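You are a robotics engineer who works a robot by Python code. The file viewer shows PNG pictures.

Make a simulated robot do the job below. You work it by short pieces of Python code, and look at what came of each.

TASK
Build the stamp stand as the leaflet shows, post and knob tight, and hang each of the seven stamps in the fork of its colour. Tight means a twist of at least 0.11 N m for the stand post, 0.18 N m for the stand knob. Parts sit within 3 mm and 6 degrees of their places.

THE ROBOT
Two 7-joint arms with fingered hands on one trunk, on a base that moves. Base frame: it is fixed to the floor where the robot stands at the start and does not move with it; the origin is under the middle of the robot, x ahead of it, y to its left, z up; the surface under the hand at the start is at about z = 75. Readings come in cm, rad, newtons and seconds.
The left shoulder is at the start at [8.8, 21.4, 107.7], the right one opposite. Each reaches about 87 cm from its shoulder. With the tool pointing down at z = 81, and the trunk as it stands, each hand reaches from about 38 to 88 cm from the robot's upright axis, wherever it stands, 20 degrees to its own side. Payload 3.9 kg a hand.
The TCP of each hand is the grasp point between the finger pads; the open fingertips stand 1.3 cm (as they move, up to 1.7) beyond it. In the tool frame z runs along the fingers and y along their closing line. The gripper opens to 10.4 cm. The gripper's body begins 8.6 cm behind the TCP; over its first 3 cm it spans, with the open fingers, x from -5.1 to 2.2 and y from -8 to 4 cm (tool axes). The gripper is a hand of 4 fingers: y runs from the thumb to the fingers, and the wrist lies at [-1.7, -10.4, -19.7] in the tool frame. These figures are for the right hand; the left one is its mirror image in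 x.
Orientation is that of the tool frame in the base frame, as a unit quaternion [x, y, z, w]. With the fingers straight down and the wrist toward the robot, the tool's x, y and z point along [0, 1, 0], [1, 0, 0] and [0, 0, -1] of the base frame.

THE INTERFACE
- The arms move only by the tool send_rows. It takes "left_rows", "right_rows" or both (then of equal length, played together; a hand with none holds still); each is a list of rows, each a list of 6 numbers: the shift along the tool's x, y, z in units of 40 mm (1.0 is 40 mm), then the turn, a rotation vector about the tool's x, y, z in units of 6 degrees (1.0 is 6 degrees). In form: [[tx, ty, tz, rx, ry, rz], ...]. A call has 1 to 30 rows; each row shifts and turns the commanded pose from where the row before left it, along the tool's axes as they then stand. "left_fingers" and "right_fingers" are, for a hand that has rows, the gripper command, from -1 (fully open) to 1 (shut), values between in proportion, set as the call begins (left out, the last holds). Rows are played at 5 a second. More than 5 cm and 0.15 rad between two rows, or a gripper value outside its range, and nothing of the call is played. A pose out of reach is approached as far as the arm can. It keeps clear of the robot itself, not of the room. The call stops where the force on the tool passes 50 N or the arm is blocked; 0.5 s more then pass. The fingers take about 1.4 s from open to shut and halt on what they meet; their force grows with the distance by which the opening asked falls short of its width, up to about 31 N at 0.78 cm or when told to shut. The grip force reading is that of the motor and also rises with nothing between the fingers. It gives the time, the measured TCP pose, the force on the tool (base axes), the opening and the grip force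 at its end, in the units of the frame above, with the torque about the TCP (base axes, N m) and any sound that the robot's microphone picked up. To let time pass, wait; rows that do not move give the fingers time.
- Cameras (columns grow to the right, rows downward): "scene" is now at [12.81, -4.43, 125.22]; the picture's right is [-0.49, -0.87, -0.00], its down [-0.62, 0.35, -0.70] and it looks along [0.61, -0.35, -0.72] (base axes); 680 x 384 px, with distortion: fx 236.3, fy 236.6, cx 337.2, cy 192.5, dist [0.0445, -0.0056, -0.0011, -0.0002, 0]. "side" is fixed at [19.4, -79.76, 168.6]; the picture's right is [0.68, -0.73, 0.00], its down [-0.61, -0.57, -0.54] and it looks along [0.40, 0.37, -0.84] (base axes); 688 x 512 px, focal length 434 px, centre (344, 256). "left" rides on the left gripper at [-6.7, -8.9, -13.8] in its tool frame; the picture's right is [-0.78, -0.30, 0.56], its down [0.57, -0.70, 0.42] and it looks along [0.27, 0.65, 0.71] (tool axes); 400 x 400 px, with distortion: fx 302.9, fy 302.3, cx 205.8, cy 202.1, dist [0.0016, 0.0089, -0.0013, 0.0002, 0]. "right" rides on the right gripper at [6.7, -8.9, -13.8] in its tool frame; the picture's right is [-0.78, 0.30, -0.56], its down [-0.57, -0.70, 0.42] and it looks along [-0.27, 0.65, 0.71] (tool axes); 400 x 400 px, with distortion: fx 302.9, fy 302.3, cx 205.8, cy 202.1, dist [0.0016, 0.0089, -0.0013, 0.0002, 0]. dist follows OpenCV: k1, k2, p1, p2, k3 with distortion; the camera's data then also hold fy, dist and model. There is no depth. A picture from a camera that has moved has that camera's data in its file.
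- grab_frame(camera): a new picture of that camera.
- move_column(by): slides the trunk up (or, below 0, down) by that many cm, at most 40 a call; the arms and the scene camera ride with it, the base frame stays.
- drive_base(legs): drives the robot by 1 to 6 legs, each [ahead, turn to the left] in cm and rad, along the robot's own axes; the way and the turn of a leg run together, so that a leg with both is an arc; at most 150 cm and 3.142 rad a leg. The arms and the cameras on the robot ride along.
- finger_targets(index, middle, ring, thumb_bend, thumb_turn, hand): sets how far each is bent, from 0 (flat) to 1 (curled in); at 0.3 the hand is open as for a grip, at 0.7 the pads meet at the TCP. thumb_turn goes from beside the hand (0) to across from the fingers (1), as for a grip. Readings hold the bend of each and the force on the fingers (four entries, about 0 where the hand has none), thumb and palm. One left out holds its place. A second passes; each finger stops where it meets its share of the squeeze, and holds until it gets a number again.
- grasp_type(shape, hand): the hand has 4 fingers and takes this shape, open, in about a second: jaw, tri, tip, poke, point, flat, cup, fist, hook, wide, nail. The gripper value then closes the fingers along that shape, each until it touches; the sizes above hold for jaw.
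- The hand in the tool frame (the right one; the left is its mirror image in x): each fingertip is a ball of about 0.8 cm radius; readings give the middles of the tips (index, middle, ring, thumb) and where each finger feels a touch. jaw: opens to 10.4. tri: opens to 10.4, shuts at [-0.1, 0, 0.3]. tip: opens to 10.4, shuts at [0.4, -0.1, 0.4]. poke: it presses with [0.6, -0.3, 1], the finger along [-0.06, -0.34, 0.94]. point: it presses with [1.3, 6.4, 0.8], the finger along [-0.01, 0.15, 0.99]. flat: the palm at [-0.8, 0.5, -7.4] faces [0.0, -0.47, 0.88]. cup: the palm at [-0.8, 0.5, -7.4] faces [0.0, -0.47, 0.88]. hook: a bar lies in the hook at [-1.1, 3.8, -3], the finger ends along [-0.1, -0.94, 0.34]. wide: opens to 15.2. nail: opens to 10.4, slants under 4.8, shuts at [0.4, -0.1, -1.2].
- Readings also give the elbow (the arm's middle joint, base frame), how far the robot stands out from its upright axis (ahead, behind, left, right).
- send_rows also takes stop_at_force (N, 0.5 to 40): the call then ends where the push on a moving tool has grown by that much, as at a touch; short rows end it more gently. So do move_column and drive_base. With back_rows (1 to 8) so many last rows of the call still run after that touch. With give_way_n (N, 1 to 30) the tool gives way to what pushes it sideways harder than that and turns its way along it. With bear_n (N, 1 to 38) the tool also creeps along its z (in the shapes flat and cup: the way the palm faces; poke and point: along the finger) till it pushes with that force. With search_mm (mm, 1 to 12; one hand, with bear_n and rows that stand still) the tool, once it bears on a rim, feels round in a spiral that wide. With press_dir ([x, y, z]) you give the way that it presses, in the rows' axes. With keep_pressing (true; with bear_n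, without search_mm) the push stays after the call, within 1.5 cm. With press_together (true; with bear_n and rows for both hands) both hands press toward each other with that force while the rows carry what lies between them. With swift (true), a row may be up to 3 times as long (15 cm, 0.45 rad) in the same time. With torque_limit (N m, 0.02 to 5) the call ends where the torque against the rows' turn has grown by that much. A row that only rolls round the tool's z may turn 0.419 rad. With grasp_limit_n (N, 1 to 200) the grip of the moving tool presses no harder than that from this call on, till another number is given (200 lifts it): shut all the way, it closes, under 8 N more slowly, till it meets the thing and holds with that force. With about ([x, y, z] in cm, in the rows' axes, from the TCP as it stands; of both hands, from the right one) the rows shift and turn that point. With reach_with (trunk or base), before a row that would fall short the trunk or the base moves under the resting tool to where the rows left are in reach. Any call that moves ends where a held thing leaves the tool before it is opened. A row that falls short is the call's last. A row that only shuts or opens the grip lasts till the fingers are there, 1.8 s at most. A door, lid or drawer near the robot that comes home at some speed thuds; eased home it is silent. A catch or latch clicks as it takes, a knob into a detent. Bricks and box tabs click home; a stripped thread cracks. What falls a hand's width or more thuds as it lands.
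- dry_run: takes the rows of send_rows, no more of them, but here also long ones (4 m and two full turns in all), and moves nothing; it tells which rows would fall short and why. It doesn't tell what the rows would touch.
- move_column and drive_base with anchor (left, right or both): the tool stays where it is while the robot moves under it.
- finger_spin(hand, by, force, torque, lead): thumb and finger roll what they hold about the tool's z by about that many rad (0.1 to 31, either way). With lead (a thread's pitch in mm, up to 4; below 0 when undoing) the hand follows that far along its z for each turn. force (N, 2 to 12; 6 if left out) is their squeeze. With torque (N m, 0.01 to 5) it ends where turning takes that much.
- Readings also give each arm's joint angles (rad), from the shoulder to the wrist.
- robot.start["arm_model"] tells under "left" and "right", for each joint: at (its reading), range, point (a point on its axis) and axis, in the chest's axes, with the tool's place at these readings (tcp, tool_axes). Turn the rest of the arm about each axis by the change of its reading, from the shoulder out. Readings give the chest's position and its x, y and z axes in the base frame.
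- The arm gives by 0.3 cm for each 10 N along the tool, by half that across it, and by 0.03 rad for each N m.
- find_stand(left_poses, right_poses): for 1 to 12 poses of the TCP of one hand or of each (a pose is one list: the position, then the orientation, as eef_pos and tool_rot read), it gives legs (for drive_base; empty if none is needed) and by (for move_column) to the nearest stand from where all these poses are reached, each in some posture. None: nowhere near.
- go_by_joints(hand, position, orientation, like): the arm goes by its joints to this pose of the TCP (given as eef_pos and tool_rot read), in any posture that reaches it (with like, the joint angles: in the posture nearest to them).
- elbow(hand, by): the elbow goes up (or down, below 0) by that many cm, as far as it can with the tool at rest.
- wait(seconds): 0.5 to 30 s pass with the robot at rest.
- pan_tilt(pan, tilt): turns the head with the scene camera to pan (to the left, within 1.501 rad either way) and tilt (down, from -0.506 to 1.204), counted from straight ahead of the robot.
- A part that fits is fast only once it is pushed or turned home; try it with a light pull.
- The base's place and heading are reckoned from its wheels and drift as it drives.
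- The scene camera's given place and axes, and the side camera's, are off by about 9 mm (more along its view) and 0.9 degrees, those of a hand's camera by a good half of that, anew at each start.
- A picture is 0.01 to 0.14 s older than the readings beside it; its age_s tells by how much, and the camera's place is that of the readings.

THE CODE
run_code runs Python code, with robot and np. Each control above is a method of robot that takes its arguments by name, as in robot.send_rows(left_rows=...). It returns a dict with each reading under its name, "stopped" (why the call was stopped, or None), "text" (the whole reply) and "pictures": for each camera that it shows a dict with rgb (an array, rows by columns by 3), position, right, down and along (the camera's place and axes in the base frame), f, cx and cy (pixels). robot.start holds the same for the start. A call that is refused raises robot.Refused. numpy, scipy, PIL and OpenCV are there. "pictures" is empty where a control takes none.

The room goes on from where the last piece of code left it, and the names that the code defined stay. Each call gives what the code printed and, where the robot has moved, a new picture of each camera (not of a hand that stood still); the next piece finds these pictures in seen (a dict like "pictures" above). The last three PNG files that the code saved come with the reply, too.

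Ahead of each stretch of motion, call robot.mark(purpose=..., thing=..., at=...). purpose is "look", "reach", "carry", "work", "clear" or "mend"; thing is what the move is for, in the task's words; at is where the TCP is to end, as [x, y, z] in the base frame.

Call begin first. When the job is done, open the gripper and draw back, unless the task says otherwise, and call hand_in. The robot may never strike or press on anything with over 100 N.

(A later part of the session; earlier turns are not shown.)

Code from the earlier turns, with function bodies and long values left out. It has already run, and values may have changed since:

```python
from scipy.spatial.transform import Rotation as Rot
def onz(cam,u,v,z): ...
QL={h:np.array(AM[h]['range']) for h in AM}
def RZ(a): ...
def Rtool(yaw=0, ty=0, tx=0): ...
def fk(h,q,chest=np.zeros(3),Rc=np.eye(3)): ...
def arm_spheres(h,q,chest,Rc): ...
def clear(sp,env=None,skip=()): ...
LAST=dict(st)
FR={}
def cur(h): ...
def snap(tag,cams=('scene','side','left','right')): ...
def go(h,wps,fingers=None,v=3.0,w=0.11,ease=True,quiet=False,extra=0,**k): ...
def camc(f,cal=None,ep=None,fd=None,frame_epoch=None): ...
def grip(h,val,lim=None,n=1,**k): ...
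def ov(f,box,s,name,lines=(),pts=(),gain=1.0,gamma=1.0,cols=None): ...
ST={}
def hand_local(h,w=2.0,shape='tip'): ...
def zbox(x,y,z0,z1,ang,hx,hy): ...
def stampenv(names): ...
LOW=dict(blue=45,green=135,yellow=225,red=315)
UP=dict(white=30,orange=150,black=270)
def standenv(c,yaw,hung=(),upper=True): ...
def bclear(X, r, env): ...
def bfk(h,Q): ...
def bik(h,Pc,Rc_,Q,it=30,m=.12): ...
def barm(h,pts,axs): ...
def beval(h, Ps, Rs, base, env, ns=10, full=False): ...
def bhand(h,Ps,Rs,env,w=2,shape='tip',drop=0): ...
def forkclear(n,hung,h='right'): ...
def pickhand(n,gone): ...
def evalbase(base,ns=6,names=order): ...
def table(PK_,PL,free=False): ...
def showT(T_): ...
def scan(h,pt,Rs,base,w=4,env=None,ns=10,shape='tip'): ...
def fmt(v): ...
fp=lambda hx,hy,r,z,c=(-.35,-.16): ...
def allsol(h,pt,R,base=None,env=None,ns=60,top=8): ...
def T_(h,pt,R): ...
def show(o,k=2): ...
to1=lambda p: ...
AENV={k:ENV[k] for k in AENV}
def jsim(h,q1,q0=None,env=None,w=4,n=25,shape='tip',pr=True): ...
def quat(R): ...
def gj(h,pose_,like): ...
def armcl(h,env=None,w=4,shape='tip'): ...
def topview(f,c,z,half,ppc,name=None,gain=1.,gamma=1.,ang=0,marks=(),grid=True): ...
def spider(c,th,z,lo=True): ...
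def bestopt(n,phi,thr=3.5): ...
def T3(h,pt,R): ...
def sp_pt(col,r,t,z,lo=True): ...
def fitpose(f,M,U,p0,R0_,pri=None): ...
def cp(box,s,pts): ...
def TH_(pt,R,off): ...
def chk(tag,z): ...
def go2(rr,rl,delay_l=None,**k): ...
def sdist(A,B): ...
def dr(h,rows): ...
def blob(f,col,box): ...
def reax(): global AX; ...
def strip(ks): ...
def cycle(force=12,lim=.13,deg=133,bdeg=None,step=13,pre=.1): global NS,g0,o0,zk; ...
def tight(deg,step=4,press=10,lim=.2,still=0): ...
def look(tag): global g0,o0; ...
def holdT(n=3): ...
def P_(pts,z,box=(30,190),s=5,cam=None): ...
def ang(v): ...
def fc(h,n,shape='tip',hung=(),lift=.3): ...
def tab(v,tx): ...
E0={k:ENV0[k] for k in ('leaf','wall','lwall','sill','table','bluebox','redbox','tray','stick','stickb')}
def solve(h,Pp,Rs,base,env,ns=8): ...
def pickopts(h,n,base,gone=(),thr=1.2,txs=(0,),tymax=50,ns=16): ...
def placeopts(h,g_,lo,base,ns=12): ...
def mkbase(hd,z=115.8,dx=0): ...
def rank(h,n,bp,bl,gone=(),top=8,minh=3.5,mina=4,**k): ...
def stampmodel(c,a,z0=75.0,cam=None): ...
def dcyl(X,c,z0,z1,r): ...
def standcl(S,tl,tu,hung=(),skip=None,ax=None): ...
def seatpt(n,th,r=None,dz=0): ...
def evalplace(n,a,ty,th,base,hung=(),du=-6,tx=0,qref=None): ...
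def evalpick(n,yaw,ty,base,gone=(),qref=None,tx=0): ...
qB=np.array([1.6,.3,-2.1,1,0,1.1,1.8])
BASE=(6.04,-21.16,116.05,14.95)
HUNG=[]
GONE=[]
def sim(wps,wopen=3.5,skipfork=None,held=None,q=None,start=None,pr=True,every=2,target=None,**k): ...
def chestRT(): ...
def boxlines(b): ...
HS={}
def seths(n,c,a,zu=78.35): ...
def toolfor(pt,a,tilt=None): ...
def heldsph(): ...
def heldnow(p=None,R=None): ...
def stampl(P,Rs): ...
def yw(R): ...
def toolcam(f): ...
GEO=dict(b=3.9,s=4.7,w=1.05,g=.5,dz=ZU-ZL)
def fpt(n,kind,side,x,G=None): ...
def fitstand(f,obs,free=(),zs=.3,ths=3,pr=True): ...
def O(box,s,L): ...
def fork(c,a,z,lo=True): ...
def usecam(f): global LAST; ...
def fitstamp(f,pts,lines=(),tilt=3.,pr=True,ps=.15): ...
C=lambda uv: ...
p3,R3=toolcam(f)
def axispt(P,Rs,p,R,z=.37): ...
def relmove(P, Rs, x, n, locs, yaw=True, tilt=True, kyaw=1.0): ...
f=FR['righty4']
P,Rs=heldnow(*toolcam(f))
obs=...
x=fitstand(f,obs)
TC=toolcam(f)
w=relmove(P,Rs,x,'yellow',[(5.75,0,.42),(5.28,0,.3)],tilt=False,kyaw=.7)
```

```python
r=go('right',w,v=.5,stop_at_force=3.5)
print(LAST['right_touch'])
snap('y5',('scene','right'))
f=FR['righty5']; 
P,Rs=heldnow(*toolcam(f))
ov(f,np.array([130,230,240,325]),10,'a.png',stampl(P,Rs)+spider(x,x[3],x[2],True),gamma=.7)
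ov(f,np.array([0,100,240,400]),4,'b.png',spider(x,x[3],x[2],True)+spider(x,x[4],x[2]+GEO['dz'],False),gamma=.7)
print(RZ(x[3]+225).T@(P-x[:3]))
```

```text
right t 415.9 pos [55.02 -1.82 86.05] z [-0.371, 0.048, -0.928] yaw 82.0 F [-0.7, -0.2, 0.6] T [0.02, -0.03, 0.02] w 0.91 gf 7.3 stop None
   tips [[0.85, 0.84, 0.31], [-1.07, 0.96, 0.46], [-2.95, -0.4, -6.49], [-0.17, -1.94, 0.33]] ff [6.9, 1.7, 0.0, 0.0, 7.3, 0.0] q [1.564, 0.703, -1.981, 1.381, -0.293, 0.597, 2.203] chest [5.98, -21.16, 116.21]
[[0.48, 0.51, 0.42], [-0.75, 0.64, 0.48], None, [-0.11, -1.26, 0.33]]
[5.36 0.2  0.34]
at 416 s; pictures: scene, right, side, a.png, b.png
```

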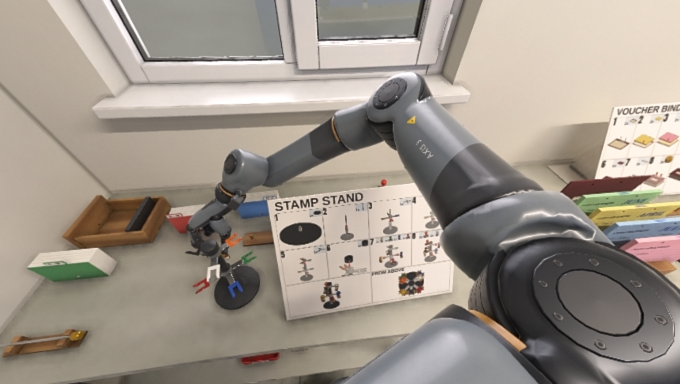

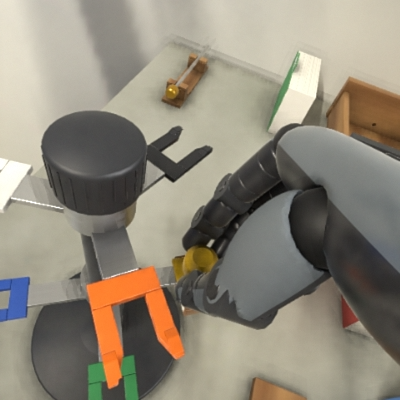

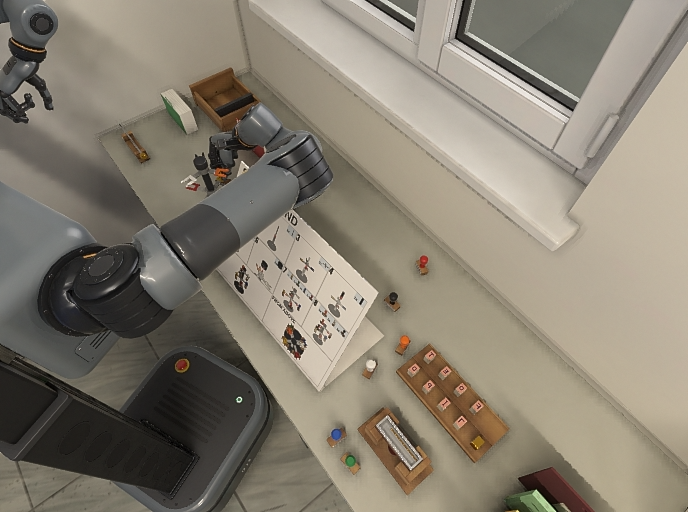

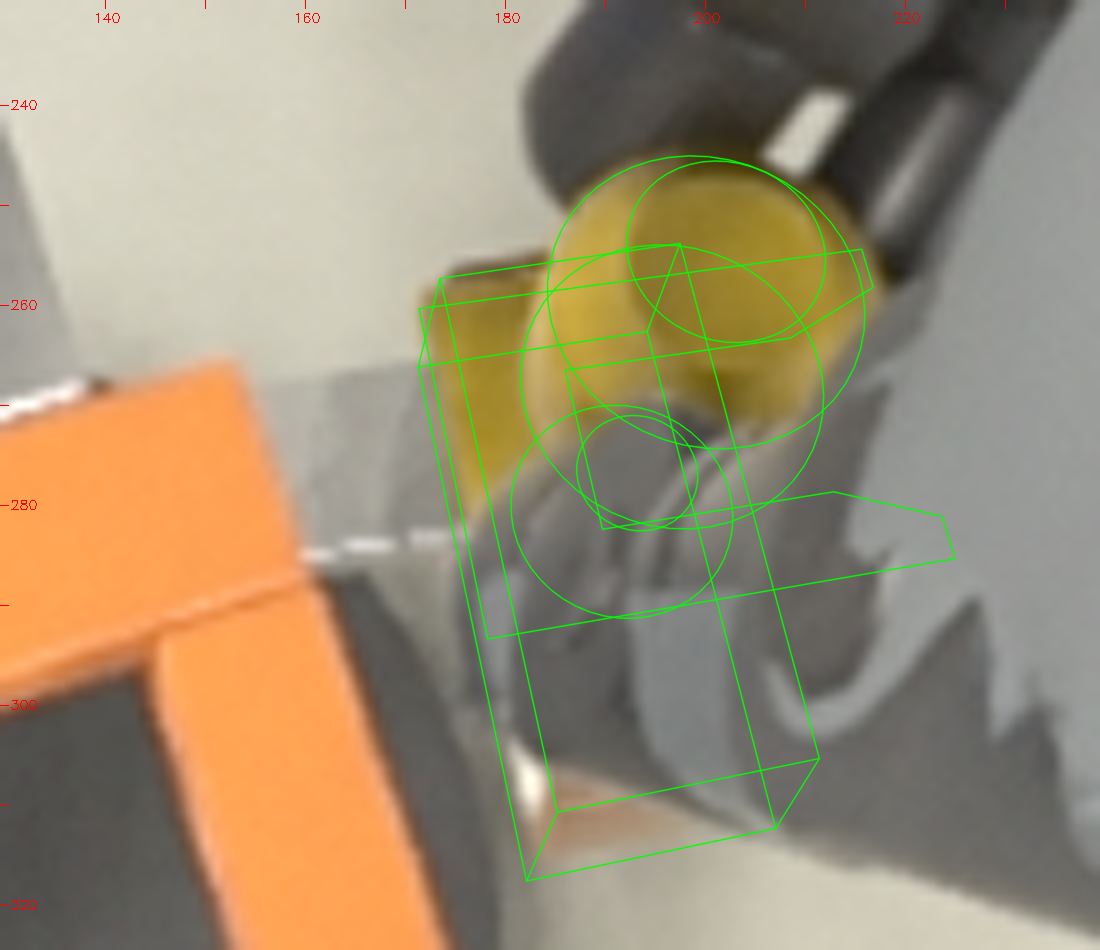

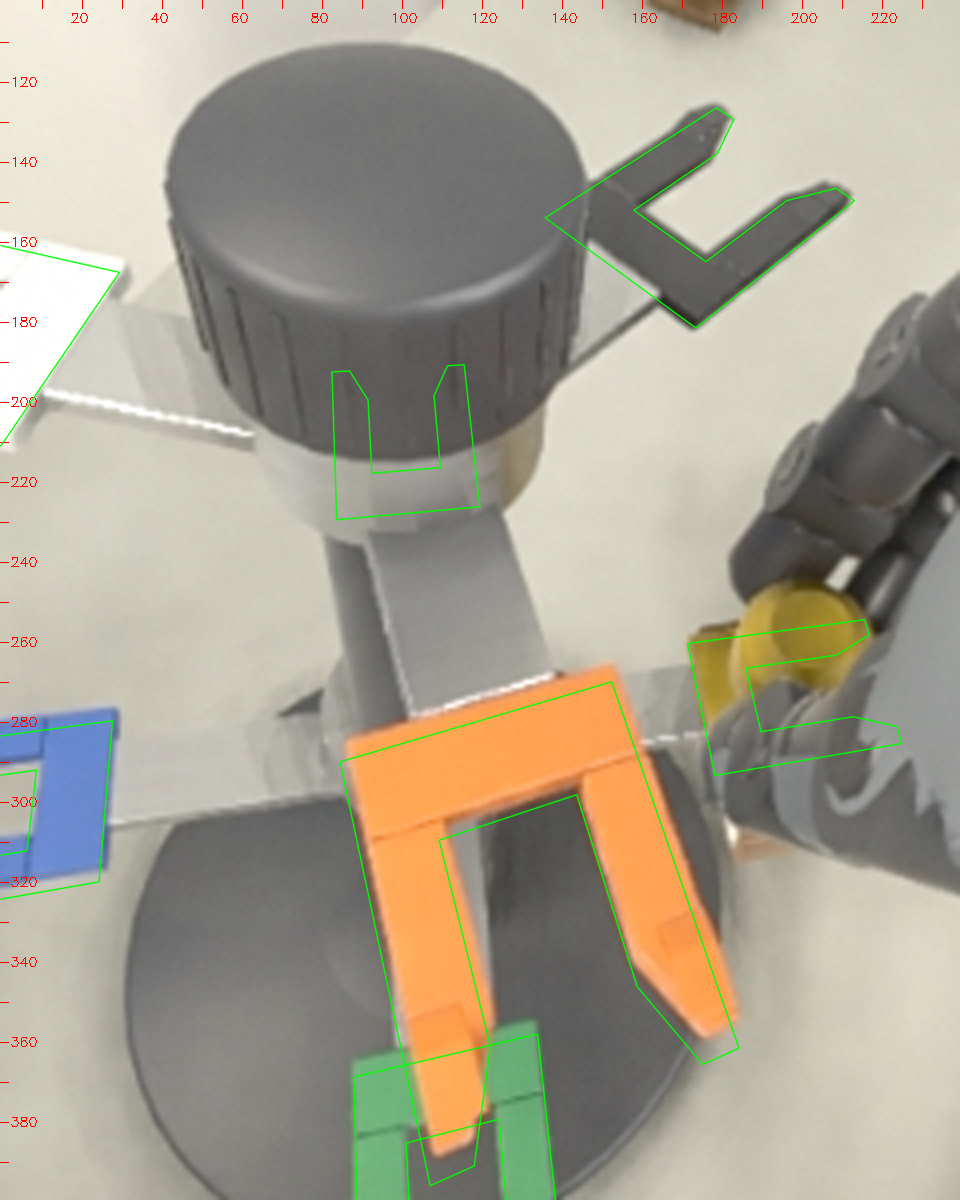

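```python
obs=O((130,230),10,[('yellow','b',1,(420,290)),('orange','b',1,(238,358)),('orange','s',1,(308,572)),('orange','sg',1,(150,640))])
obs+=O((0,100),4,[('orange','b',-1,(345,742)),('orange','s',-1,(371,839)),('green','b',1,(535,1021)),('green','s',1,(541,1093)),('green','b',-1,(353,1062)),('green','s',-1,(355,1136)),('black','b',-1,(695,320)),('blue','b',-1,(115,708)),('blue','s',-1,(43,716)),('blue','b',1,(105,868))])
x=fitstand(f,obs); TC=toolcam(f); C=lambda uv: cp((130,230),10,[uv])[0]
P,Rs=fitstamp(f,[((0,0,1.75),C((728,272))),((-1.87,-.87,-1.95),C((447,265))),((1.87,-.87,-3.35),C((535,862)))],[((-1.87,-.87,-1.95),(-1.87,.87,-1.95),C((545,253)))],ps=.08,tilt=5)
F_=RZ(x[3]+225).T
print(F_@(P-x[:3]),F_@Rs[:,2],F_@Rs[:,0])
print([ (F_@(TC[0]+TC[1]@np.array(t)-x[:3])).round(2) for t in LAST['right_fingertips']])
```

```text
x [ 50.13  -4.13  84.45 158.9  153.74] sd [0.01 0.01 0.03 0.12 0.15] res [-0.2 -0.  -0.6 -0.   0.4  0.7 -0.2 -0.7  0.3 -0.  -0.4  0.9  0.1 -0.2  0.5 -0.1  0.1 -0.3  0.   0.6 -0.5 -0.8  0.5 -0.1  0.9  0.2 -0.5 -0.4]
dP [ 0.03 -0.01 -0.04] dR [ 3.1 -0.   0.2] sd [0.02 0.04 0.07] [0.5 0.5 0.8] res [-0.1 -0.3  0.1  0.3 -0.1  0.3  0.5]
[5.36 0.03 0.35] [-0.05 -0.05  1.  ] [ 0.02 -1.   -0.04]
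[array([5.17, 1.39, 1.52]), array([6.7 , 0.58, 0.67]), array([ 9.67, -2.85,  6.42]), array([ 4.5 , -1.46,  1.13])]
at 416 s; pictures: none, as the robot has not moved
```

```python
AX=np.array([50.12,-4.17]); THL=159.1; THU=153.4; ZL=84.6; ZU=92.3
HUNG.append('yellow')
p,R=cur('right'); er=RZ(24)[:,0]
w=[(p+[0,0,1.0]+er*.25,R),(p+[0,0,2.3]+er*1.3,R),(p+[0,0,3.4]+er*2.8,R)]
o=sim(w,wopen=2.8,skipfork='yellow',v=1.2,every=1)
for yaw in (195,200,204,208): evalpick('blue',yaw,22,BASE,GONE)
for a in (110,114,118,122): evalplace('blue',a,22,THL,BASE,HUNG)
```

```text
[55.1 -1.8 86.4] [ 1.57  0.7  -1.98  1.38 -0.29  0.6   2.21] e0.0 arm 4.6 leaf hand 3.3 leaf st 0.1 syellow 
[55.3 -1.7 87.2] [ 1.58  0.71 -1.98  1.38 -0.29  0.61  2.21] e0.0 arm 5.0 leaf hand 3.7 leaf st 0.2 syellow 
[55.9 -1.4 88.1] [ 1.6   0.7  -1.98  1.36 -0.28  0.64  2.22] e0.0 arm 5.8 leaf hand 4.3 leaf st 0.8 syellow 
[56.7 -1.1 88.8] [ 1.61  0.69 -1.98  1.32 -0.27  0.66  2.22] e0.0 arm 6.6 leaf hand 5.0 leaf st 1.5 syellow 
[57.3 -0.8 89.3] [ 1.61  0.68 -1.97  1.29 -0.27  0.69  2.22] e0.0 arm 7.1 leaf hand 5.6 leaf st 2.1 syellow 
[57.6 -0.7 89.4] [ 1.61  0.67 -1.97  1.28 -0.26  0.7   2.22] e0.0 arm 7.4 leaf hand 5.9 leaf st 2.4 syellow 
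6 rows; max err 0.02 minq2 0.67 arm 4.6 leaf hand 3.3 leaf stand 0.1 syellow obj 99.0 
  pick blue yaw 195 ty 22 NO IK hand 2.0 greenh
  pick blue yaw 200 ty 22 NO IK hand 1.8 greenh
  pick blue yaw 204 ty 22 hand 1.6 greenh arm 3.3 (best 3.3) [-1.01  1.14  0.4   2.2  -2.35  1.87  0.11]
  pick blue yaw 208 ty 22 hand 1.4 greenh arm 4.3 (best 4.3) [-1.03  1.09  0.42  2.23 -2.43  1.87  0.04]
  blue a 110 ty 22 th 159 phi 204 yaw 314: stand 1.3 fwhite env 3.8 leaf arm 12.4 [ 1.73  0.34 -1.73  1.83 -1.99  1.66 -0.06]
  blue a 114 ty 22 th 159 phi 204 yaw 318: stand 1.4 fwhite env 3.6 leaf arm 12.1 [ 1.71  0.37 -1.72  1.88 -2.06  1.66 -0.11]
  blue a 118 ty 22 th 159 phi 204 yaw 322: stand 1.5 fwhite env 3.4 leaf arm 11.8 [ 1.96  0.31 -1.9   1.89 -1.9   1.42 -0.05]
  blue a 122 ty 22 th 159 phi 204 yaw 326: stand 1.5 hub env 3.2 leaf arm 11.6 [ 2.37  0.1  -2.15  1.9  -1.64  0.98  0.02]
at 416 s; pictures: none, as the robot has not moved
```

```python
robot.mark(purpose='clear',thing='yellow stamp',at=[float(v) for v in w[-1][0]])
r=grip('right',.5,n=3)
snap('y6',('right',))
p,R=cur('right')
w=[(p+[0,0,1.0]+er*.25,R),(p+[0,0,2.3]+er*1.3,R),(p+[0,0,3.4]+er*2.8,R)]
f=FR['righty6']; ov(f,np.array([130,230,240,325]),10,'a.png',gamma=.7)
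```

```text
right t 417.6 pos [55.02 -1.81 86.03] z [-0.373, 0.046, -0.927] yaw 81.9 F [0.1, 1.6, 0.4] T [-0.03, -0.02, -0.04] w 2.59 gf 0.0 stop None
   tips [[0.97, 2.05, 0.31], [-1.12, 2.09, 0.4], [-2.97, -0.69, -5.48], [0.0, -2.11, 0.33]] ff [0.0, 0.0, 0.0, 0.0, 0.0, 0.1] q [1.564, 0.702, -1.981, 1.379, -0.293, 0.599, 2.203] chest [5.97, -21.16, 116.21]
at 418 s; pictures: scene, right, side, a.png
```

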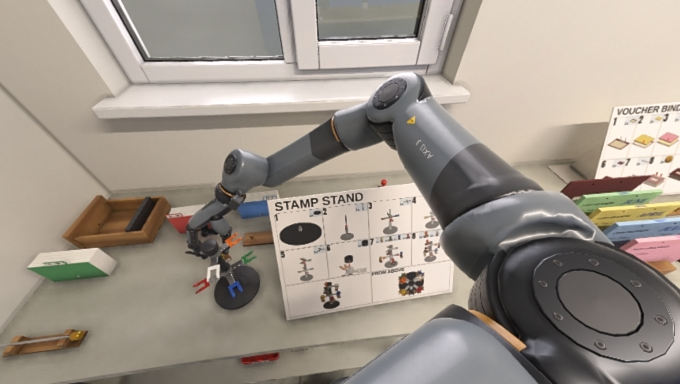

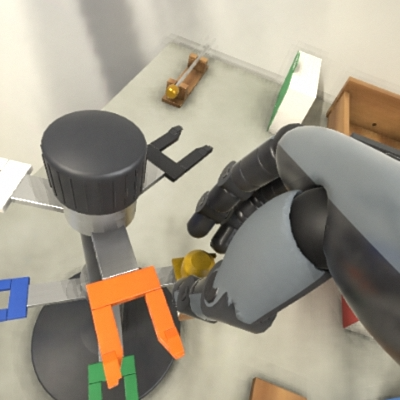

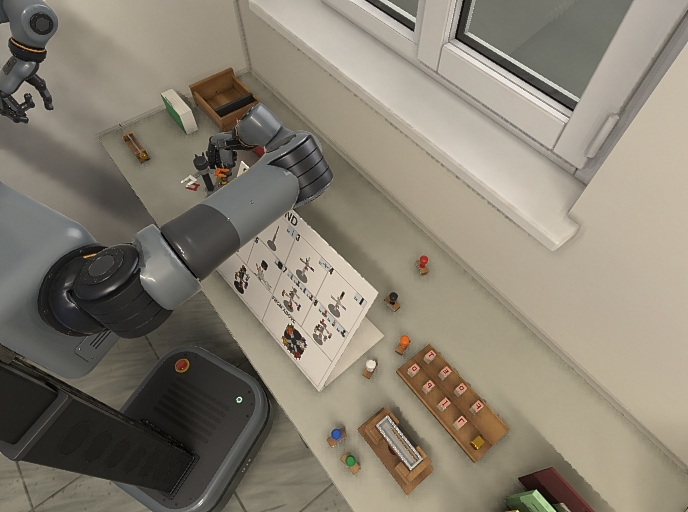

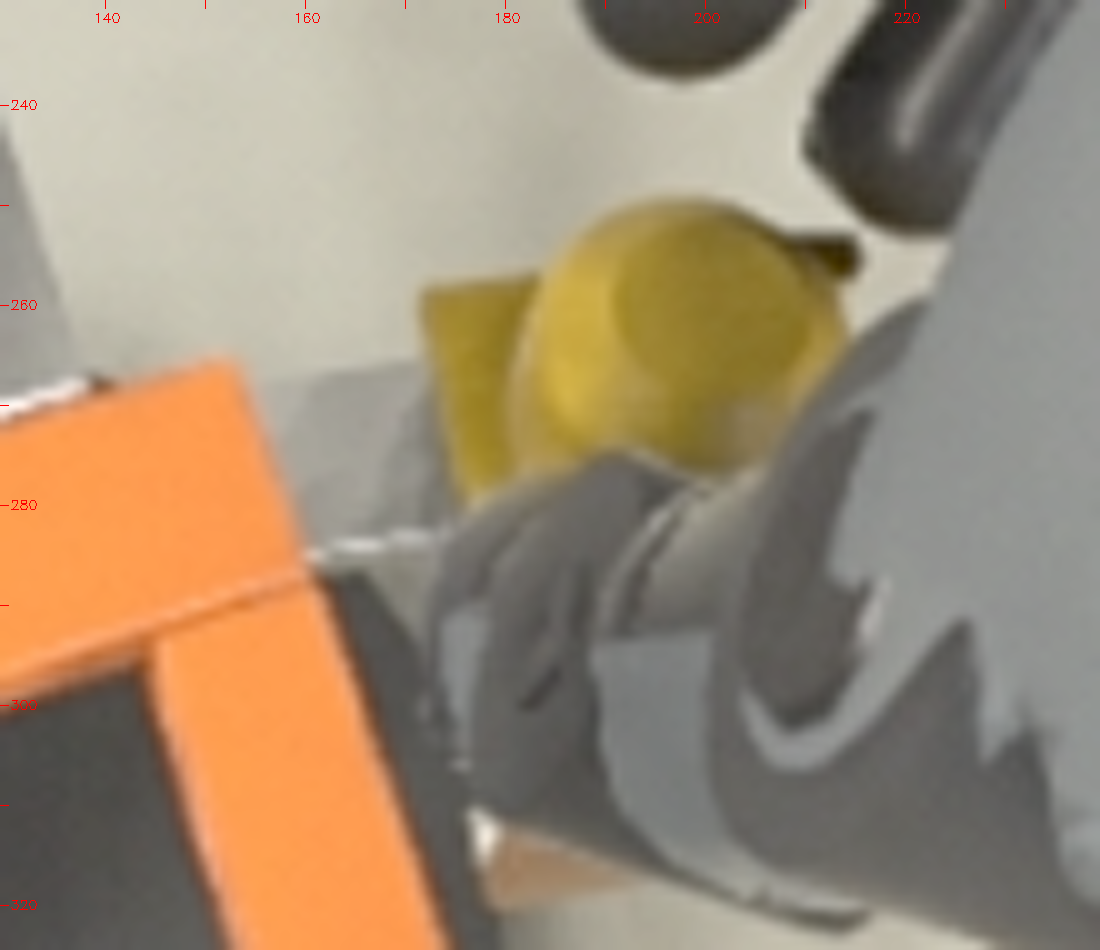

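```python
c=camc(f)
cap=onz(c,*C((712,308)),x[2]+1.75); print('cap in fork frame',F_@(cap-x[:3]))
a_=onz(c,*C((490,908)),x[2]-3.35); b_=onz(c,*C((630,885)),x[2]-3.35); print(F_@(a_-x[:3]),F_@(b_-x[:3]))
for yaw in (10,19,28): 
    for ty in (22,12): evalpick('blue',yaw,ty,BASE,GONE)
print([ (j['range']) for j in robot.start['arm_model']['right']['joints']] if 'joints' in robot.start['arm_model']['right'] else robot.start['arm_model']['right'].keys())
```

```text
cap in fork frame [ 5.26 -0.1   1.75]
[ 4.39 -1.86 -3.35] [ 5.35 -1.89 -3.35]
  pick blue yaw 10 ty 22 hand -0.2 stick arm 13.6 (best 13.6) [-0.86  2.22 -1.06  2.11  1.33  1.13  0.48]
  pick blue yaw 10 ty 12 hand 0.2 stick arm 15.2 (best 15.2) [-0.02  2.25 -1.76  2.26  1.31  0.84  0.27]
  pick blue yaw 19 ty 22 hand -0.8 stick arm 12.4 (best 12.4) [ 0.76  2.26 -2.45  1.98  0.62  0.84  0.75]
  pick blue yaw 19 ty 12 hand -0.2 stick arm 14.3 (best 14.3) [ 0.03  2.24 -1.81  2.2   1.12  0.84  0.31]
  pick blue yaw 28 ty 22 hand -1.0 stick arm 11.2 (best 11.2) [ 0.63  2.18 -2.03  1.75 -2.74 -0.93 -2.01]
  pick blue yaw 28 ty 12 hand -0.0 stick arm 13.3 (best 13.3) [ 0.63  2.27 -2.03  1.88 -2.68 -0.76 -2.19]
dict_keys(['at', 'range', 'point', 'axis', 'slides', 'tcp', 'tool_axes'])
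at 418 s; pictures: none, as the robot has not moved
```

```python
print(QL['right'].T)
for ty in (22,):
    for a in range(30,150,15):
        evalplace('blue',a,ty,THL,BASE,HUNG)
        y0=(-9+a-90)%180
        for yaw in (y0,y0+180): evalpick('blue',yaw,ty,BASE,GONE)
print({k:(v[0].round(1),v[2].round(1)) for k,v in E0.items()})
```

```text
[[-1.15 -0.4  -2.57  0.03 -2.86 -2.01 -3.  ]
 [ 2.97  2.57  2.57  2.51  2.86  2.01  3.  ]]
  blue a 30 ty 22 th 159 phi 204 yaw 234: stand -0.8 fwhite env 6.0 leaf arm 14.1 [ 1.97 -0.02 -2.21  1.11 -0.73  1.61  0.51]
  pick blue yaw 111 ty 22 hand 0.6 stick arm 9.0 (best 9.0) [ 0.88  2.04 -2.1   1.67 -0.68  1.22  0.71]
  pick blue yaw 291 ty 22 hand -0.1 greenh arm 18.7 (best 18.7) [ 0.58  2.27 -2.44  2.31 -0.93 -0.91 -2.56]
  blue a 45 ty 22 th 159 phi 204 yaw 249: stand -0.4 fwhite env 5.6 leaf arm 16.6 [ 1.99  0.04 -1.91  1.55  2.16 -1.59 -2.36]
  pick blue yaw 126 ty 22 hand 0.3 stick arm 6.5 (best 6.5) [-1.02  2.39 -0.51  1.77 -0.18  1.02  0.28]
  pick blue yaw 306 ty 22 hand -0.2 greenh arm 18.9 (best 18.9) [ 0.62  2.3  -2.45  2.18 -1.25 -0.81 -2.47]
  blue a 60 ty 22 th 159 phi 204 yaw 264: stand -0.5 fwhite env 5.2 leaf arm 15.7 [ 1.92  0.12 -1.85  1.71  1.91 -1.64 -2.42]
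  pick blue yaw 141 ty 22 hand 0.9 stick arm 3.0 (best 3.0) [-0.27  2.05 -0.88  1.78 -0.9   1.19  0.59]
  pick blue yaw 321 ty 22 hand -0.2 greenh arm 18.5 (best 18.5) [ 0.61  2.29 -2.37  2.07 -1.56 -0.77 -2.35]
  blue a 75 ty 22 th 159 phi 204 yaw 279: stand 0.0 fwhite env 4.8 leaf arm 15.8 [ 1.96  0.11 -1.95  1.48 -1.38  1.57  0.25]
  pick blue yaw 156 ty 22 NO IK hand -0.3 leaf
  pick blue yaw 336 ty 22 hand 0.0 greenh arm 17.6 (best 17.6) [ 0.61  2.33 -2.33  2.34  1.58  0.74  0.43]
  blue a 90 ty 22 th 159 phi 204 yaw 294: stand 0.7 fwhite env 4.4 leaf arm 14.8 [ 1.99  0.16 -1.94  1.62 -1.53  1.5   0.16]
  pick blue yaw 171 ty 22 NO IK hand -1.0 leaf
  pick blue yaw 351 ty 22 hand 0.1 greenh arm 16.1 (best 16.1) [-0.59  2.2  -1.29  2.25  1.57  1.07  0.49]
  blue a 105 ty 22 th 159 phi 204 yaw 309: stand 1.2 fwhite env 3.9 leaf arm 12.8 [ 2.04  0.2  -1.96  1.77 -1.67  1.4   0.06]
  pick blue yaw 6 ty 22 hand 0.1 stick arm 14.2 (best 14.2) [ 0.41  2.22 -2.18  2.12  1.02  0.86  0.6 ]
  pick blue yaw 186 ty 22 NO IK hand 1.1 leaf
  blue a 120 ty 22 th 159 phi 204 yaw 324: stand 1.5 fwhite env 3.3 leaf arm 11.7 [ 1.95  0.32 -1.9   1.91 -1.93  1.41 -0.07]
  pick blue yaw 21 ty 22 hand -0.9 stick arm 12.1 (best 12.1) [ 0.81  2.23 -2.19  1.77 -2.74 -0.87 -1.96]
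  pick blue yaw 201 ty 22 NO IK hand 1.7 greenh
  blue a 135 ty 22 th 159 phi 204 yaw 339: stand 1.0 hub env 2.6 leaf arm 11.6 [ 1.7   0.52 -1.74  2.05 -2.26  1.49 -0.36]
  pick blue yaw 36 ty 22 hand -0.2 stick arm 10.3 (best 10.3) [ 0.15  2.12 -1.59  1.71 -2.68 -1.   -2.11]
  pick blue yaw 216 ty 22 hand 1.0 greenh arm 3.9 (best 3.9) [ 1.46  2.18 -2.45  2.29 -2.24  1.4   0.32]
{'leaf': (array([ 44.2, -37.3,  88.3]), array([21.2, 15.2,  0.4])), 'wall': (array([ 95.6, -39.7, 100. ]), array([ 10., 200., 100.])), 'lwall': (array([ 44.4,  57.4, 100. ]), array([200.,  10., 100.])), 'sill': (array([ 87.1, -25. , 106.5]), array([ 5.5, 50. ,  2. ])), 'table': (array([ 56.9, -39.8,  73.5]), array([ 27. , 150. ,   1.5])), 'bluebox': (array([ 74.3, -11.2,  79.1]), array([2.2, 6.5, 4.1])), 'redbox': (array([73.5,  9.2, 79.1]), array([2.5, 6.7, 4.1])), 'tray': (array([ 52.3, -78.7,  77. ]), array([ 5. , 11.5,  2. ])), 'stick': (array([ 37.1, -76.5,  79.2]), array([2.6, 6.3, 4.2])), 'stickb': (array([ 37. , -76.5,  75.5]), array([3.6, 7.6, 0.5]))}
at 418 s; pictures: none, as the robot has not moved
```

```python
print(LAST['trunk travel left (down, up)'])
qP=np.array([1.46,2.18,-2.45,2.29,-2.24,1.4,.32]); qC=np.array([1.9,.1,-1.8,1.6,-1.6,1.6,.1])
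for dz in (0,6,12):
    B=(BASE[0],BASE[1],BASE[2]+dz,BASE[3]); print('dz',dz)
    for a in (115,122,129):
        evalpick('blue',(-9+a-90)%180+180,22,B,GONE,qref=qP); evalplace('blue',a,22,THL,B,HUNG,qref=qC)
```

```text
[-61.2, 32.8]
dz 0
  pick blue yaw 196 ty 22 NO IK hand 2.0 greenh
  blue a 115 ty 22 th 159 phi 204 yaw 319: stand 1.4 fwhite env 3.5 leaf arm 12.0 [ 1.88  0.33 -1.84  1.87 -1.93  1.51 -0.05]
  pick blue yaw 203 ty 22 hand 1.7 greenh arm 3.1 (best 3.1) [-1.01  1.15  0.4   2.19 -2.33  1.87  0.13]
  blue a 122 ty 22 th 159 phi 204 yaw 326: stand 1.5 hub env 3.2 leaf arm 11.7 [ 2.13  0.25 -2.01  1.91 -1.82  1.23 -0.03]
  pick blue yaw 210 ty 22 hand 1.3 greenh arm 2.5 (best 2.5) [ 1.02  2.07 -2.02  2.26 -2.06  1.33  0.43]
  blue a 129 ty 22 th 159 phi 204 yaw 333: stand 1.2 hub env 2.9 leaf arm 11.5 [ 2.05  0.33 -1.97  1.98 -1.97  1.26 -0.1 ]
dz 6
  pick blue yaw 196 ty 22 hand 2.0 greenh arm 2.9 (best 2.9) [ 1.19  1.84 -2.44  2.34  1.07 -1.2  -2.19]
  blue a 115 ty 22 th 159 phi 204 yaw 319: stand 1.4 fwhite env 3.5 leaf arm 12.0 [ 1.85  0.18 -1.98  1.76 -1.95  1.39  0.03]
  pick blue yaw 203 ty 22 hand 1.7 greenh arm 2.2 (best 4.2) [-0.85  1.33  0.06  2.03 -2.27  1.66  0.3 ]
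  blue a 122 ty 22 th 159 phi 204 yaw 326: stand 1.5 hub env 3.2 leaf arm 11.7 [ 1.72  0.28 -1.89  1.84 -2.15  1.47 -0.09]
  pick blue yaw 210 ty 22 hand 1.3 greenh arm 2.1 (best 5.6) [-0.13  1.82 -0.92  2.09 -2.06  1.29  0.52]
  blue a 129 ty 22 th 159 phi 204 yaw 333: stand 1.2 hub env 2.9 leaf arm 11.5 [ 1.97  0.18 -2.07  1.87 -2.05  1.21 -0.  ]
dz 12
  pick blue yaw 196 ty 22 hand 2.0 greenh arm 2.9 (best 2.9) [ 1.08  1.58 -2.44  2.16  1.1  -1.03 -2.07]
  blue a 115 ty 22 th 159 phi 204 yaw 319: stand 1.4 fwhite env 3.5 leaf arm 12.0 [ 1.81  0.02 -2.12  1.62 -1.95  1.27  0.1 ]
  pick blue yaw 203 ty 22 hand 1.7 greenh arm 2.0 (best 4.3) [-0.61  1.3  -0.25  1.88 -2.33  1.58  0.33]
  blue a 122 ty 22 th 159 phi 204 yaw 326: stand 1.5 hub env 3.2 leaf arm 11.7 [ 1.81  0.04 -2.12  1.68 -2.04  1.24  0.07]
  pick blue yaw 210 ty 22 hand 1.3 greenh arm 3.0 (best 5.6) [-0.61  1.36 -0.31  1.92 -2.38  1.52  0.32]
  blue a 129 ty 22 th 159 phi 204 yaw 333: stand 1.2 hub env 2.9 leaf arm 11.5 [ 1.73  0.15 -2.07  1.75 -2.22  1.29 -0.02]
at 418 s; pictures: none, as the robot has not moved
```

```python
for ty in (-22,-30):
    for a in range(225,330,15):
        evalplace('blue',a,ty,THL,BASE,HUNG)
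        y0=(-9+a-90)%180
        for yaw in (y0,y0+180):
            if not 60<yaw<280: evalpick('blue',yaw,ty,BASE,GONE)
```

```text
blue a 225 ty -22 th 159 phi 204 yaw 69: stand -1.0 fwhite env 6.3 leaf arm 12.0 [ 2.39  0.25 -2.18  2.1  -2.4   0.65 -1.29]
  pick blue yaw 306 ty -22 hand 0.5 stick arm 6.9 (best 6.9) [-0.79  2.43 -0.37  2.39 -2.44  0.95 -0.59]
  blue a 240 ty -22 th 159 phi 204 yaw 84: stand -1.0 fwhite env 5.7 leaf arm 10.1 [ 1.87  0.73 -1.9   2.15 -2.44  0.71 -2.13]
  pick blue yaw 321 ty -22 NO IK hand 0.8 stick
  blue a 255 ty -22 th 159 phi 204 yaw 99: stand -1.0 fwhite env 5.0 leaf arm 7.6 [ 2.09  0.66 -2.1   2.15 -2.63  0.39 -1.98]
  pick blue yaw 336 ty -22 NO IK hand 1.3 stick
  blue a 270 ty -22 th 159 phi 204 yaw 114: stand -0.9 fwhite env 3.6 leaf arm 4.9 [ 2.06  0.72 -2.14  2.06 -2.46  0.1  -2.43]
  pick blue yaw 351 ty -22 hand 1.6 stick arm 18.0 (best 18.0) [ 0.7   2.36 -2.45  2.35 -0.95 -0.8   2.38]
  blue a 285 ty -22 th 159 phi 204 yaw 129: stand -1.0 fwhite env 2.0 leaf arm 2.1 [ 2.14  0.63 -2.27  1.96 -2.44 -0.2  -2.57]
  pick blue yaw 6 ty -22 hand 1.6 stick arm 18.5 (best 18.5) [-1.03  2.39 -0.92  2.28 -0.97 -1.19  2.85]
  blue a 300 ty -22 th 159 phi 204 yaw 144: stand -0.4 fwhite env -0.3 leaf NO IK 
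  pick blue yaw 21 ty -22 hand 2.1 stick arm 18.2 (best 18.2) [-1.03  2.35 -0.93  2.18 -1.2  -1.2   2.79]
  blue a 315 ty -22 th 159 phi 204 yaw 159: stand -0.4 fwhite env -2.1 leaf NO IK 
  pick blue yaw 36 ty -22 hand 2.1 greenh arm 17.2 (best 17.2) [ 0.71  2.4  -2.29  2.09 -2.05 -0.64  2.88]
  blue a 225 ty -30 th 159 phi 204 yaw 69: stand -0.9 fwhite env 6.4 leaf arm 12.2 [ 2.04  0.47 -2.27  2.32  0.36 -1.05  1.74]
  pick blue yaw 306 ty -30 hand 0.7 stick arm 6.4 (best 6.4) [ 1.47  2.29 -2.45  2.39 -2.65  1.39 -1.37]
  blue a 240 ty -30 th 159 phi 204 yaw 84: stand -0.9 fwhite env 5.7 leaf arm 11.9 [ 1.74  0.72 -1.79  2.2  -2.56  0.94 -2.2 ]
  pick blue yaw 321 ty -30 NO IK hand 0.8 stick
  blue a 255 ty -30 th 159 phi 204 yaw 99: stand -0.9 fwhite env 5.1 leaf arm 9.3 [ 1.98  0.69 -2.01  2.22 -2.7   0.61 -2.08]
  pick blue yaw 336 ty -30 NO IK hand 1.6 stick
  blue a 270 ty -30 th 159 phi 204 yaw 114: stand -0.9 fwhite env 4.3 leaf arm 6.3 [ 1.96  0.78 -2.04  2.18 -2.74  0.33 -2.3 ]
  pick blue yaw 351 ty -30 hand 1.9 stick arm 17.2 (best 17.2) [ 1.86  1.43  2.45  2.36 -0.61 -1.34  2.72]
  blue a 285 ty -30 th 159 phi 204 yaw 129: stand -0.4 fwhite env 2.5 leaf arm 3.2 [ 1.99  0.78 -2.14  2.05 -2.47 -0.02 -2.78]
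  pick blue yaw 6 ty -30 hand 2.2 stick arm 18.6 (best 18.6) [ 0.65  2.28 -2.45  2.31 -1.11 -0.92  2.26]
  blue a 300 ty -30 th 159 phi 204 yaw 144: stand -0.1 fwhite env 0.2 leaf NO IK 
  pick blue yaw 21 ty -30 hand 2.7 table arm 19.0 (best 19.0) [ 2.02  1.6   2.25  2.14 -1.16 -1.29  2.52]
  blue a 315 ty -30 th 159 phi 204 yaw 159: stand 0.3 fwhite env -2.7 leaf NO IK 
  pick blue yaw 36 ty -30 hand 2.1 greenh arm 18.6 (best 18.6) [ 2.85  1.67  1.64  2.37  1.88  1.09 -1.06]
at 418 s; pictures: none, as the robot has not moved
```

```python
def detail(n,yaw,ty,base=None,ns=200,z=78.95,top=8,gone=None):
    base=base or BASE; R=Rtool(yaw,ty); p=T3('right',np.r_[ST[n][0][:2],z],R)[0]
    cl,Q=beval('right',p[None],R[None],base,AENV,ns,full=True); out=[]
    for i in np.argsort(-cl[0]):
        q=Q[0][i]
        if cl[0][i]<-3 or any(np.abs(q-x).max()<.3 for x in out): continue
        out.append(q); A=arm_spheres('right',q,np.array(base[:3]),RZ(base[3]))
        print('  %.1f'%cl[0][i],q.round(2),'env %.1f %s'%clear(A,E0),'elbow',fk('right',q,np.array(base[:3]),RZ(base[3]))[2][3].round(0))
        if len(out)>=top: break
detail('blue',205,22); print(); detail('blue',212,22)
```

```text
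  3.7 [-1.01  1.1   0.41  2.21 -2.39  1.89  0.07] env 3.7 leaf elbow [  9. -68. 111.]
  1.9 [ 1.48  2.14 -2.45  2.2  -2.06  1.41  0.41] env 1.9 leaf elbow [ 22. -68. 125.]
  1.7 [ 1.16  2.08 -2.15  2.21 -2.    1.35  0.44] env 1.7 leaf elbow [ 24. -68. 126.]
  1.6 [ 0.85  2.05 -1.84  2.22 -1.96  1.31  0.46] env 1.6 leaf elbow [ 25. -67. 126.]
  1.5 [ 0.5   2.05 -1.5   2.22 -1.91  1.28  0.48] env 1.5 leaf elbow [ 26. -67. 127.]
  1.5 [ 0.18  2.05 -1.19  2.22 -1.87  1.25  0.49] env 1.5 leaf elbow [ 26. -67. 127.]
  1.4 [-0.12  2.07 -0.89  2.2  -1.83  1.21  0.5 ] env 1.4 leaf elbow [ 27. -66. 128.]
  1.3 [-0.56  2.16 -0.49  2.18 -1.75  1.11  0.52] env 1.3 leaf elbow [ 30. -64. 129.]

  5.5 [-1.03  0.99  0.44  2.28 -2.54  1.89 -0.09] env 5.5 leaf elbow [  6. -67. 110.]
  3.1 [ 1.47  2.17 -2.45  2.26 -2.17  1.41  0.36] env 3.1 leaf elbow [ 21. -68. 125.]
  2.9 [ 1.14  2.09 -2.14  2.27 -2.11  1.34  0.41] env 2.9 leaf elbow [ 23. -68. 126.]
  2.8 [ 0.77  2.06 -1.78  2.27 -2.05  1.3   0.44] env 2.8 leaf elbow [ 25. -67. 127.]
  2.7 [ 0.43  2.06 -1.45  2.27 -2.01  1.27  0.46] env 2.7 leaf elbow [ 26. -67. 127.]
  2.6 [ 0.06  2.07 -1.08  2.26 -1.96  1.23  0.48] env 2.6 leaf elbow [ 27. -66. 128.]
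  2.5 [-0.29  2.1  -0.74  2.25 -1.91  1.18  0.5 ] env 2.5 leaf elbow [ 28. -65. 128.]
  2.3 [-0.71  2.24 -0.38  2.21 -1.82  1.05  0.55] env 2.3 leaf elbow [ 31. -63. 130.]
at 418 s; pictures: none, as the robot has not moved
```

```python
for th in (50,62,75,90,105):
    print('theta',th)
    for a in (92,102): evalplace('blue',a,22,th,BASE,['yellow','green'],qref=qC)
    evalplace('green',45,22,th,BASE,['yellow'],qref=qC); evalplace('red',105,22,th,BASE,['yellow','green','blue'],qref=qB)
for yaw in (345,353,3): 
    for ty in (22,18): evalpick('blue',yaw,ty,BASE,GONE+['green'])
for a in (30,45,60,75,90,105,120):
    evalplace('green',a,22,62,BASE,['yellow'],qref=qC)
    y0=(87+a-90)%180
    for yaw in (y0,y0+180): evalpick('green',yaw,22,BASE,GONE)
```

```text
theta 50
  blue a 92 ty 22 th 50 phi 95 yaw 187: stand 0.8 fwhite env 9.4 table NO IK 
  blue a 102 ty 22 th 50 phi 95 yaw 197: stand 1.1 fwhite env 9.4 table NO IK 
  green a 45 ty 22 th 50 phi 185 yaw 230: stand 1.6 forange env 7.9 leaf arm 8.6 [ 1.65  0.03 -1.79  0.96 -1.18  1.87  0.68]
  red a 105 ty 22 th 50 phi 5 yaw 110: stand 1.5 fwhite env 3.1 leaf arm 6.5 [ 1.55  0.53 -2.    1.05 -0.25  1.08  1.82]
theta 62
  blue a 92 ty 22 th 62 phi 107 yaw 199: stand 0.8 fwhite env 9.4 table NO IK 
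  blue a 102 ty 22 th 62 phi 107 yaw 209: stand 1.1 fwhite env 9.4 table NO IK 
  green a 45 ty 22 th 62 phi 197 yaw 242: stand 1.6 forange env 6.5 leaf arm 9.1 [ 1.67  0.08 -1.77  1.1  -1.3   1.87  0.58]
  red a 105 ty 22 th 62 phi 17 yaw 122: stand 1.5 fwhite env 5.6 leaf arm 6.5 [ 1.6   0.36 -2.14  0.86 -0.11  1.26  1.63]
theta 75
  blue a 92 ty 22 th 75 phi 120 yaw 212: stand 0.8 fwhite env 9.4 table NO IK 
  blue a 102 ty 22 th 75 phi 120 yaw 222: stand 1.1 fwhite env 9.4 table NO IK 
  green a 45 ty 22 th 75 phi 210 yaw 255: stand 1.6 forange env 4.6 leaf arm 9.4 [ 1.67  0.14 -1.74  1.26 -1.45  1.86  0.48]
  red a 105 ty 22 th 75 phi 30 yaw 135: stand 1.5 fwhite env 8.2 leaf NO IK 
theta 90
  blue a 92 ty 22 th 90 phi 135 yaw 227: stand 0.8 fwhite env 9.4 table NO IK 
  blue a 102 ty 22 th 90 phi 135 yaw 237: stand 1.1 fwhite env 9.4 table NO IK 
  green a 45 ty 22 th 90 phi 225 yaw 270: stand 1.6 forange env 2.2 leaf arm 11.9 [ 1.79  0.19 -1.84  1.43 -1.47  1.73  0.33]
  red a 105 ty 22 th 90 phi 45 yaw 150: stand 1.5 fwhite env 9.4 table NO IK 
theta 105
  blue a 92 ty 22 th 105 phi 150 yaw 242: stand 0.8 fwhite env 9.4 table NO IK 
  blue a 102 ty 22 th 105 phi 150 yaw 252: stand 1.1 fwhite env 9.4 table NO IK 
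  green a 45 ty 22 th 105 phi 240 yaw 285: stand 1.6 forange env 0.2 leaf arm 12.2 [ 1.82  0.26 -1.85  1.6  -1.63  1.66  0.2 ]
  red a 105 ty 22 th 105 phi 60 yaw 165: stand 1.5 fwhite env 9.4 table NO IK 
  pick blue yaw 345 ty 22 hand 0.5 stick arm 16.8 (best 16.8) [ 0.01  2.21 -1.83  2.3   1.55  0.93  0.48]
  pick blue yaw 345 ty 18 hand 0.5 stick arm 17.0 (best 17.0) [ 0.27  2.27 -2.03  2.34  1.58  0.8   0.37]
  pick blue yaw 353 ty 22 hand 0.2 stick arm 15.9 (best 15.9) [-0.03  2.2  -1.8   2.24  1.4   0.94  0.5 ]
  pick blue yaw 353 ty 18 hand 0.3 stick arm 16.3 (best 16.3) [-0.21  2.22 -1.61  2.3   1.54  0.94  0.39]
  pick blue yaw 3 ty 22 hand 0.2 stick arm 14.6 (best 14.6) [ 0.19  2.2  -1.99  2.15  1.15  0.9   0.56]
  pick blue yaw 3 ty 18 hand 0.4 stick arm 15.2 (best 15.2) [ 0.22  2.24 -2.01  2.21  1.22  0.84  0.45]
  green a 30 ty 22 th 62 phi 197 yaw 227: stand 1.3 hub env 7.0 leaf arm 8.0 [ 1.65  0.07 -1.8   0.99 -1.15  1.86  0.73]
  pick green yaw 27 ty 22 hand -0.4 stick arm 12.1 (best 12.1) [-0.98  0.54  0.92  1.81  1.82 -1.5  -0.96]
  pick green yaw 207 ty 22 hand 1.3 blueh arm 6.0 (best 6.0) [ 1.47  2.33 -2.45  2.16 -2.18  1.37  0.19]
  green a 45 ty 22 th 62 phi 197 yaw 242: stand 1.6 forange env 6.5 leaf arm 9.8 [ 1.7   0.07 -1.81  1.1  -1.25  1.84  0.58]
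  pick green yaw 42 ty 22 hand -0.9 stick arm 10.5 (best 10.5) [ 0.06  2.03 -1.56  1.5  -2.74 -1.17 -2.14]
  pick green yaw 222 ty 22 hand 0.7 blueh arm 8.0 (best 8.0) [ 1.43  2.43 -2.45  2.26 -2.42  1.31  0.05]
  green a 60 ty 22 th 62 phi 197 yaw 257: stand 1.2 forange env 6.0 leaf arm 11.6 [ 1.76  0.08 -1.83  1.24 -1.34  1.79  0.44]
  pick green yaw 57 ty 22 hand -1.0 stick arm 9.4 (best 9.4) [-1.03  2.08 -0.5   1.42 -2.74 -1.24 -2.27]
  pick green yaw 237 ty 22 hand 0.4 blueh arm 10.3 (best 10.3) [ 1.25  2.45 -2.38  2.35 -2.61  1.17 -0.01]
  green a 75 ty 22 th 62 phi 197 yaw 272: stand 0.8 forange env 5.6 leaf arm 14.1 [ 1.86  0.1  -1.88  1.38 -1.4   1.69  0.31]
  pick green yaw 72 ty 22 hand -0.6 stick arm 8.9 (best 8.9) [-1.03  1.01  0.67  1.67  2.   -1.64 -1.51]
  pick green yaw 252 ty 22 hand 0.3 blueh arm 10.7 (best 10.7) [-0.76  2.31 -0.62  2.39 -2.72  0.95  0.7 ]
  green a 90 ty 22 th 62 phi 197 yaw 287: stand 0.6 forange env 5.2 leaf arm 15.6 [ 1.93  0.13 -1.9   1.53 -1.5   1.59  0.2 ]
  pick green yaw 87 ty 22 hand 0.0 blueh arm 8.8 (best 8.8) [ 0.87  2.04 -2.01  1.62  2.74 -1.23 -2.16]
  pick green yaw 267 ty 22 hand 0.6 blueh arm 17.4 (best 17.4) [ 0.61  2.29 -2.44  2.34 -0.54 -0.91 -2.52]
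  green a 105 ty 22 th 62 phi 197 yaw 302: stand 0.6 forange env 4.9 leaf arm 13.6 [ 1.87  0.22 -1.83  1.68 -1.74  1.6   0.09]
  pick green yaw 102 ty 22 hand -0.2 blueh arm 8.8 (best 8.8) [-0.11  2.03 -1.03  1.69  2.71 -1.21 -2.27]
  pick green yaw 282 ty 22 hand 1.2 blueh arm 18.3 (best 18.3) [ 0.58  2.29 -2.45  2.22 -0.87 -0.85 -2.43]
  green a 120 ty 22 th 62 phi 197 yaw 317: stand 0.6 forange env 4.4 leaf arm 12.1 [ 1.72  0.34 -1.72  1.84 -2.03  1.66 -0.1 ]
  pick green yaw 117 ty 22 hand -0.2 blueh arm 9.0 (best 9.0) [ 0.14  2.04 -1.22  1.81  2.47 -1.21 -2.28]
  pick green yaw 297 ty 22 hand 1.9 blueh arm 19.0 (best 19.0) [ 0.59  2.28 -2.45  2.09 -1.2  -0.8  -2.32]
at 418 s; pictures: none, as the robot has not moved
```

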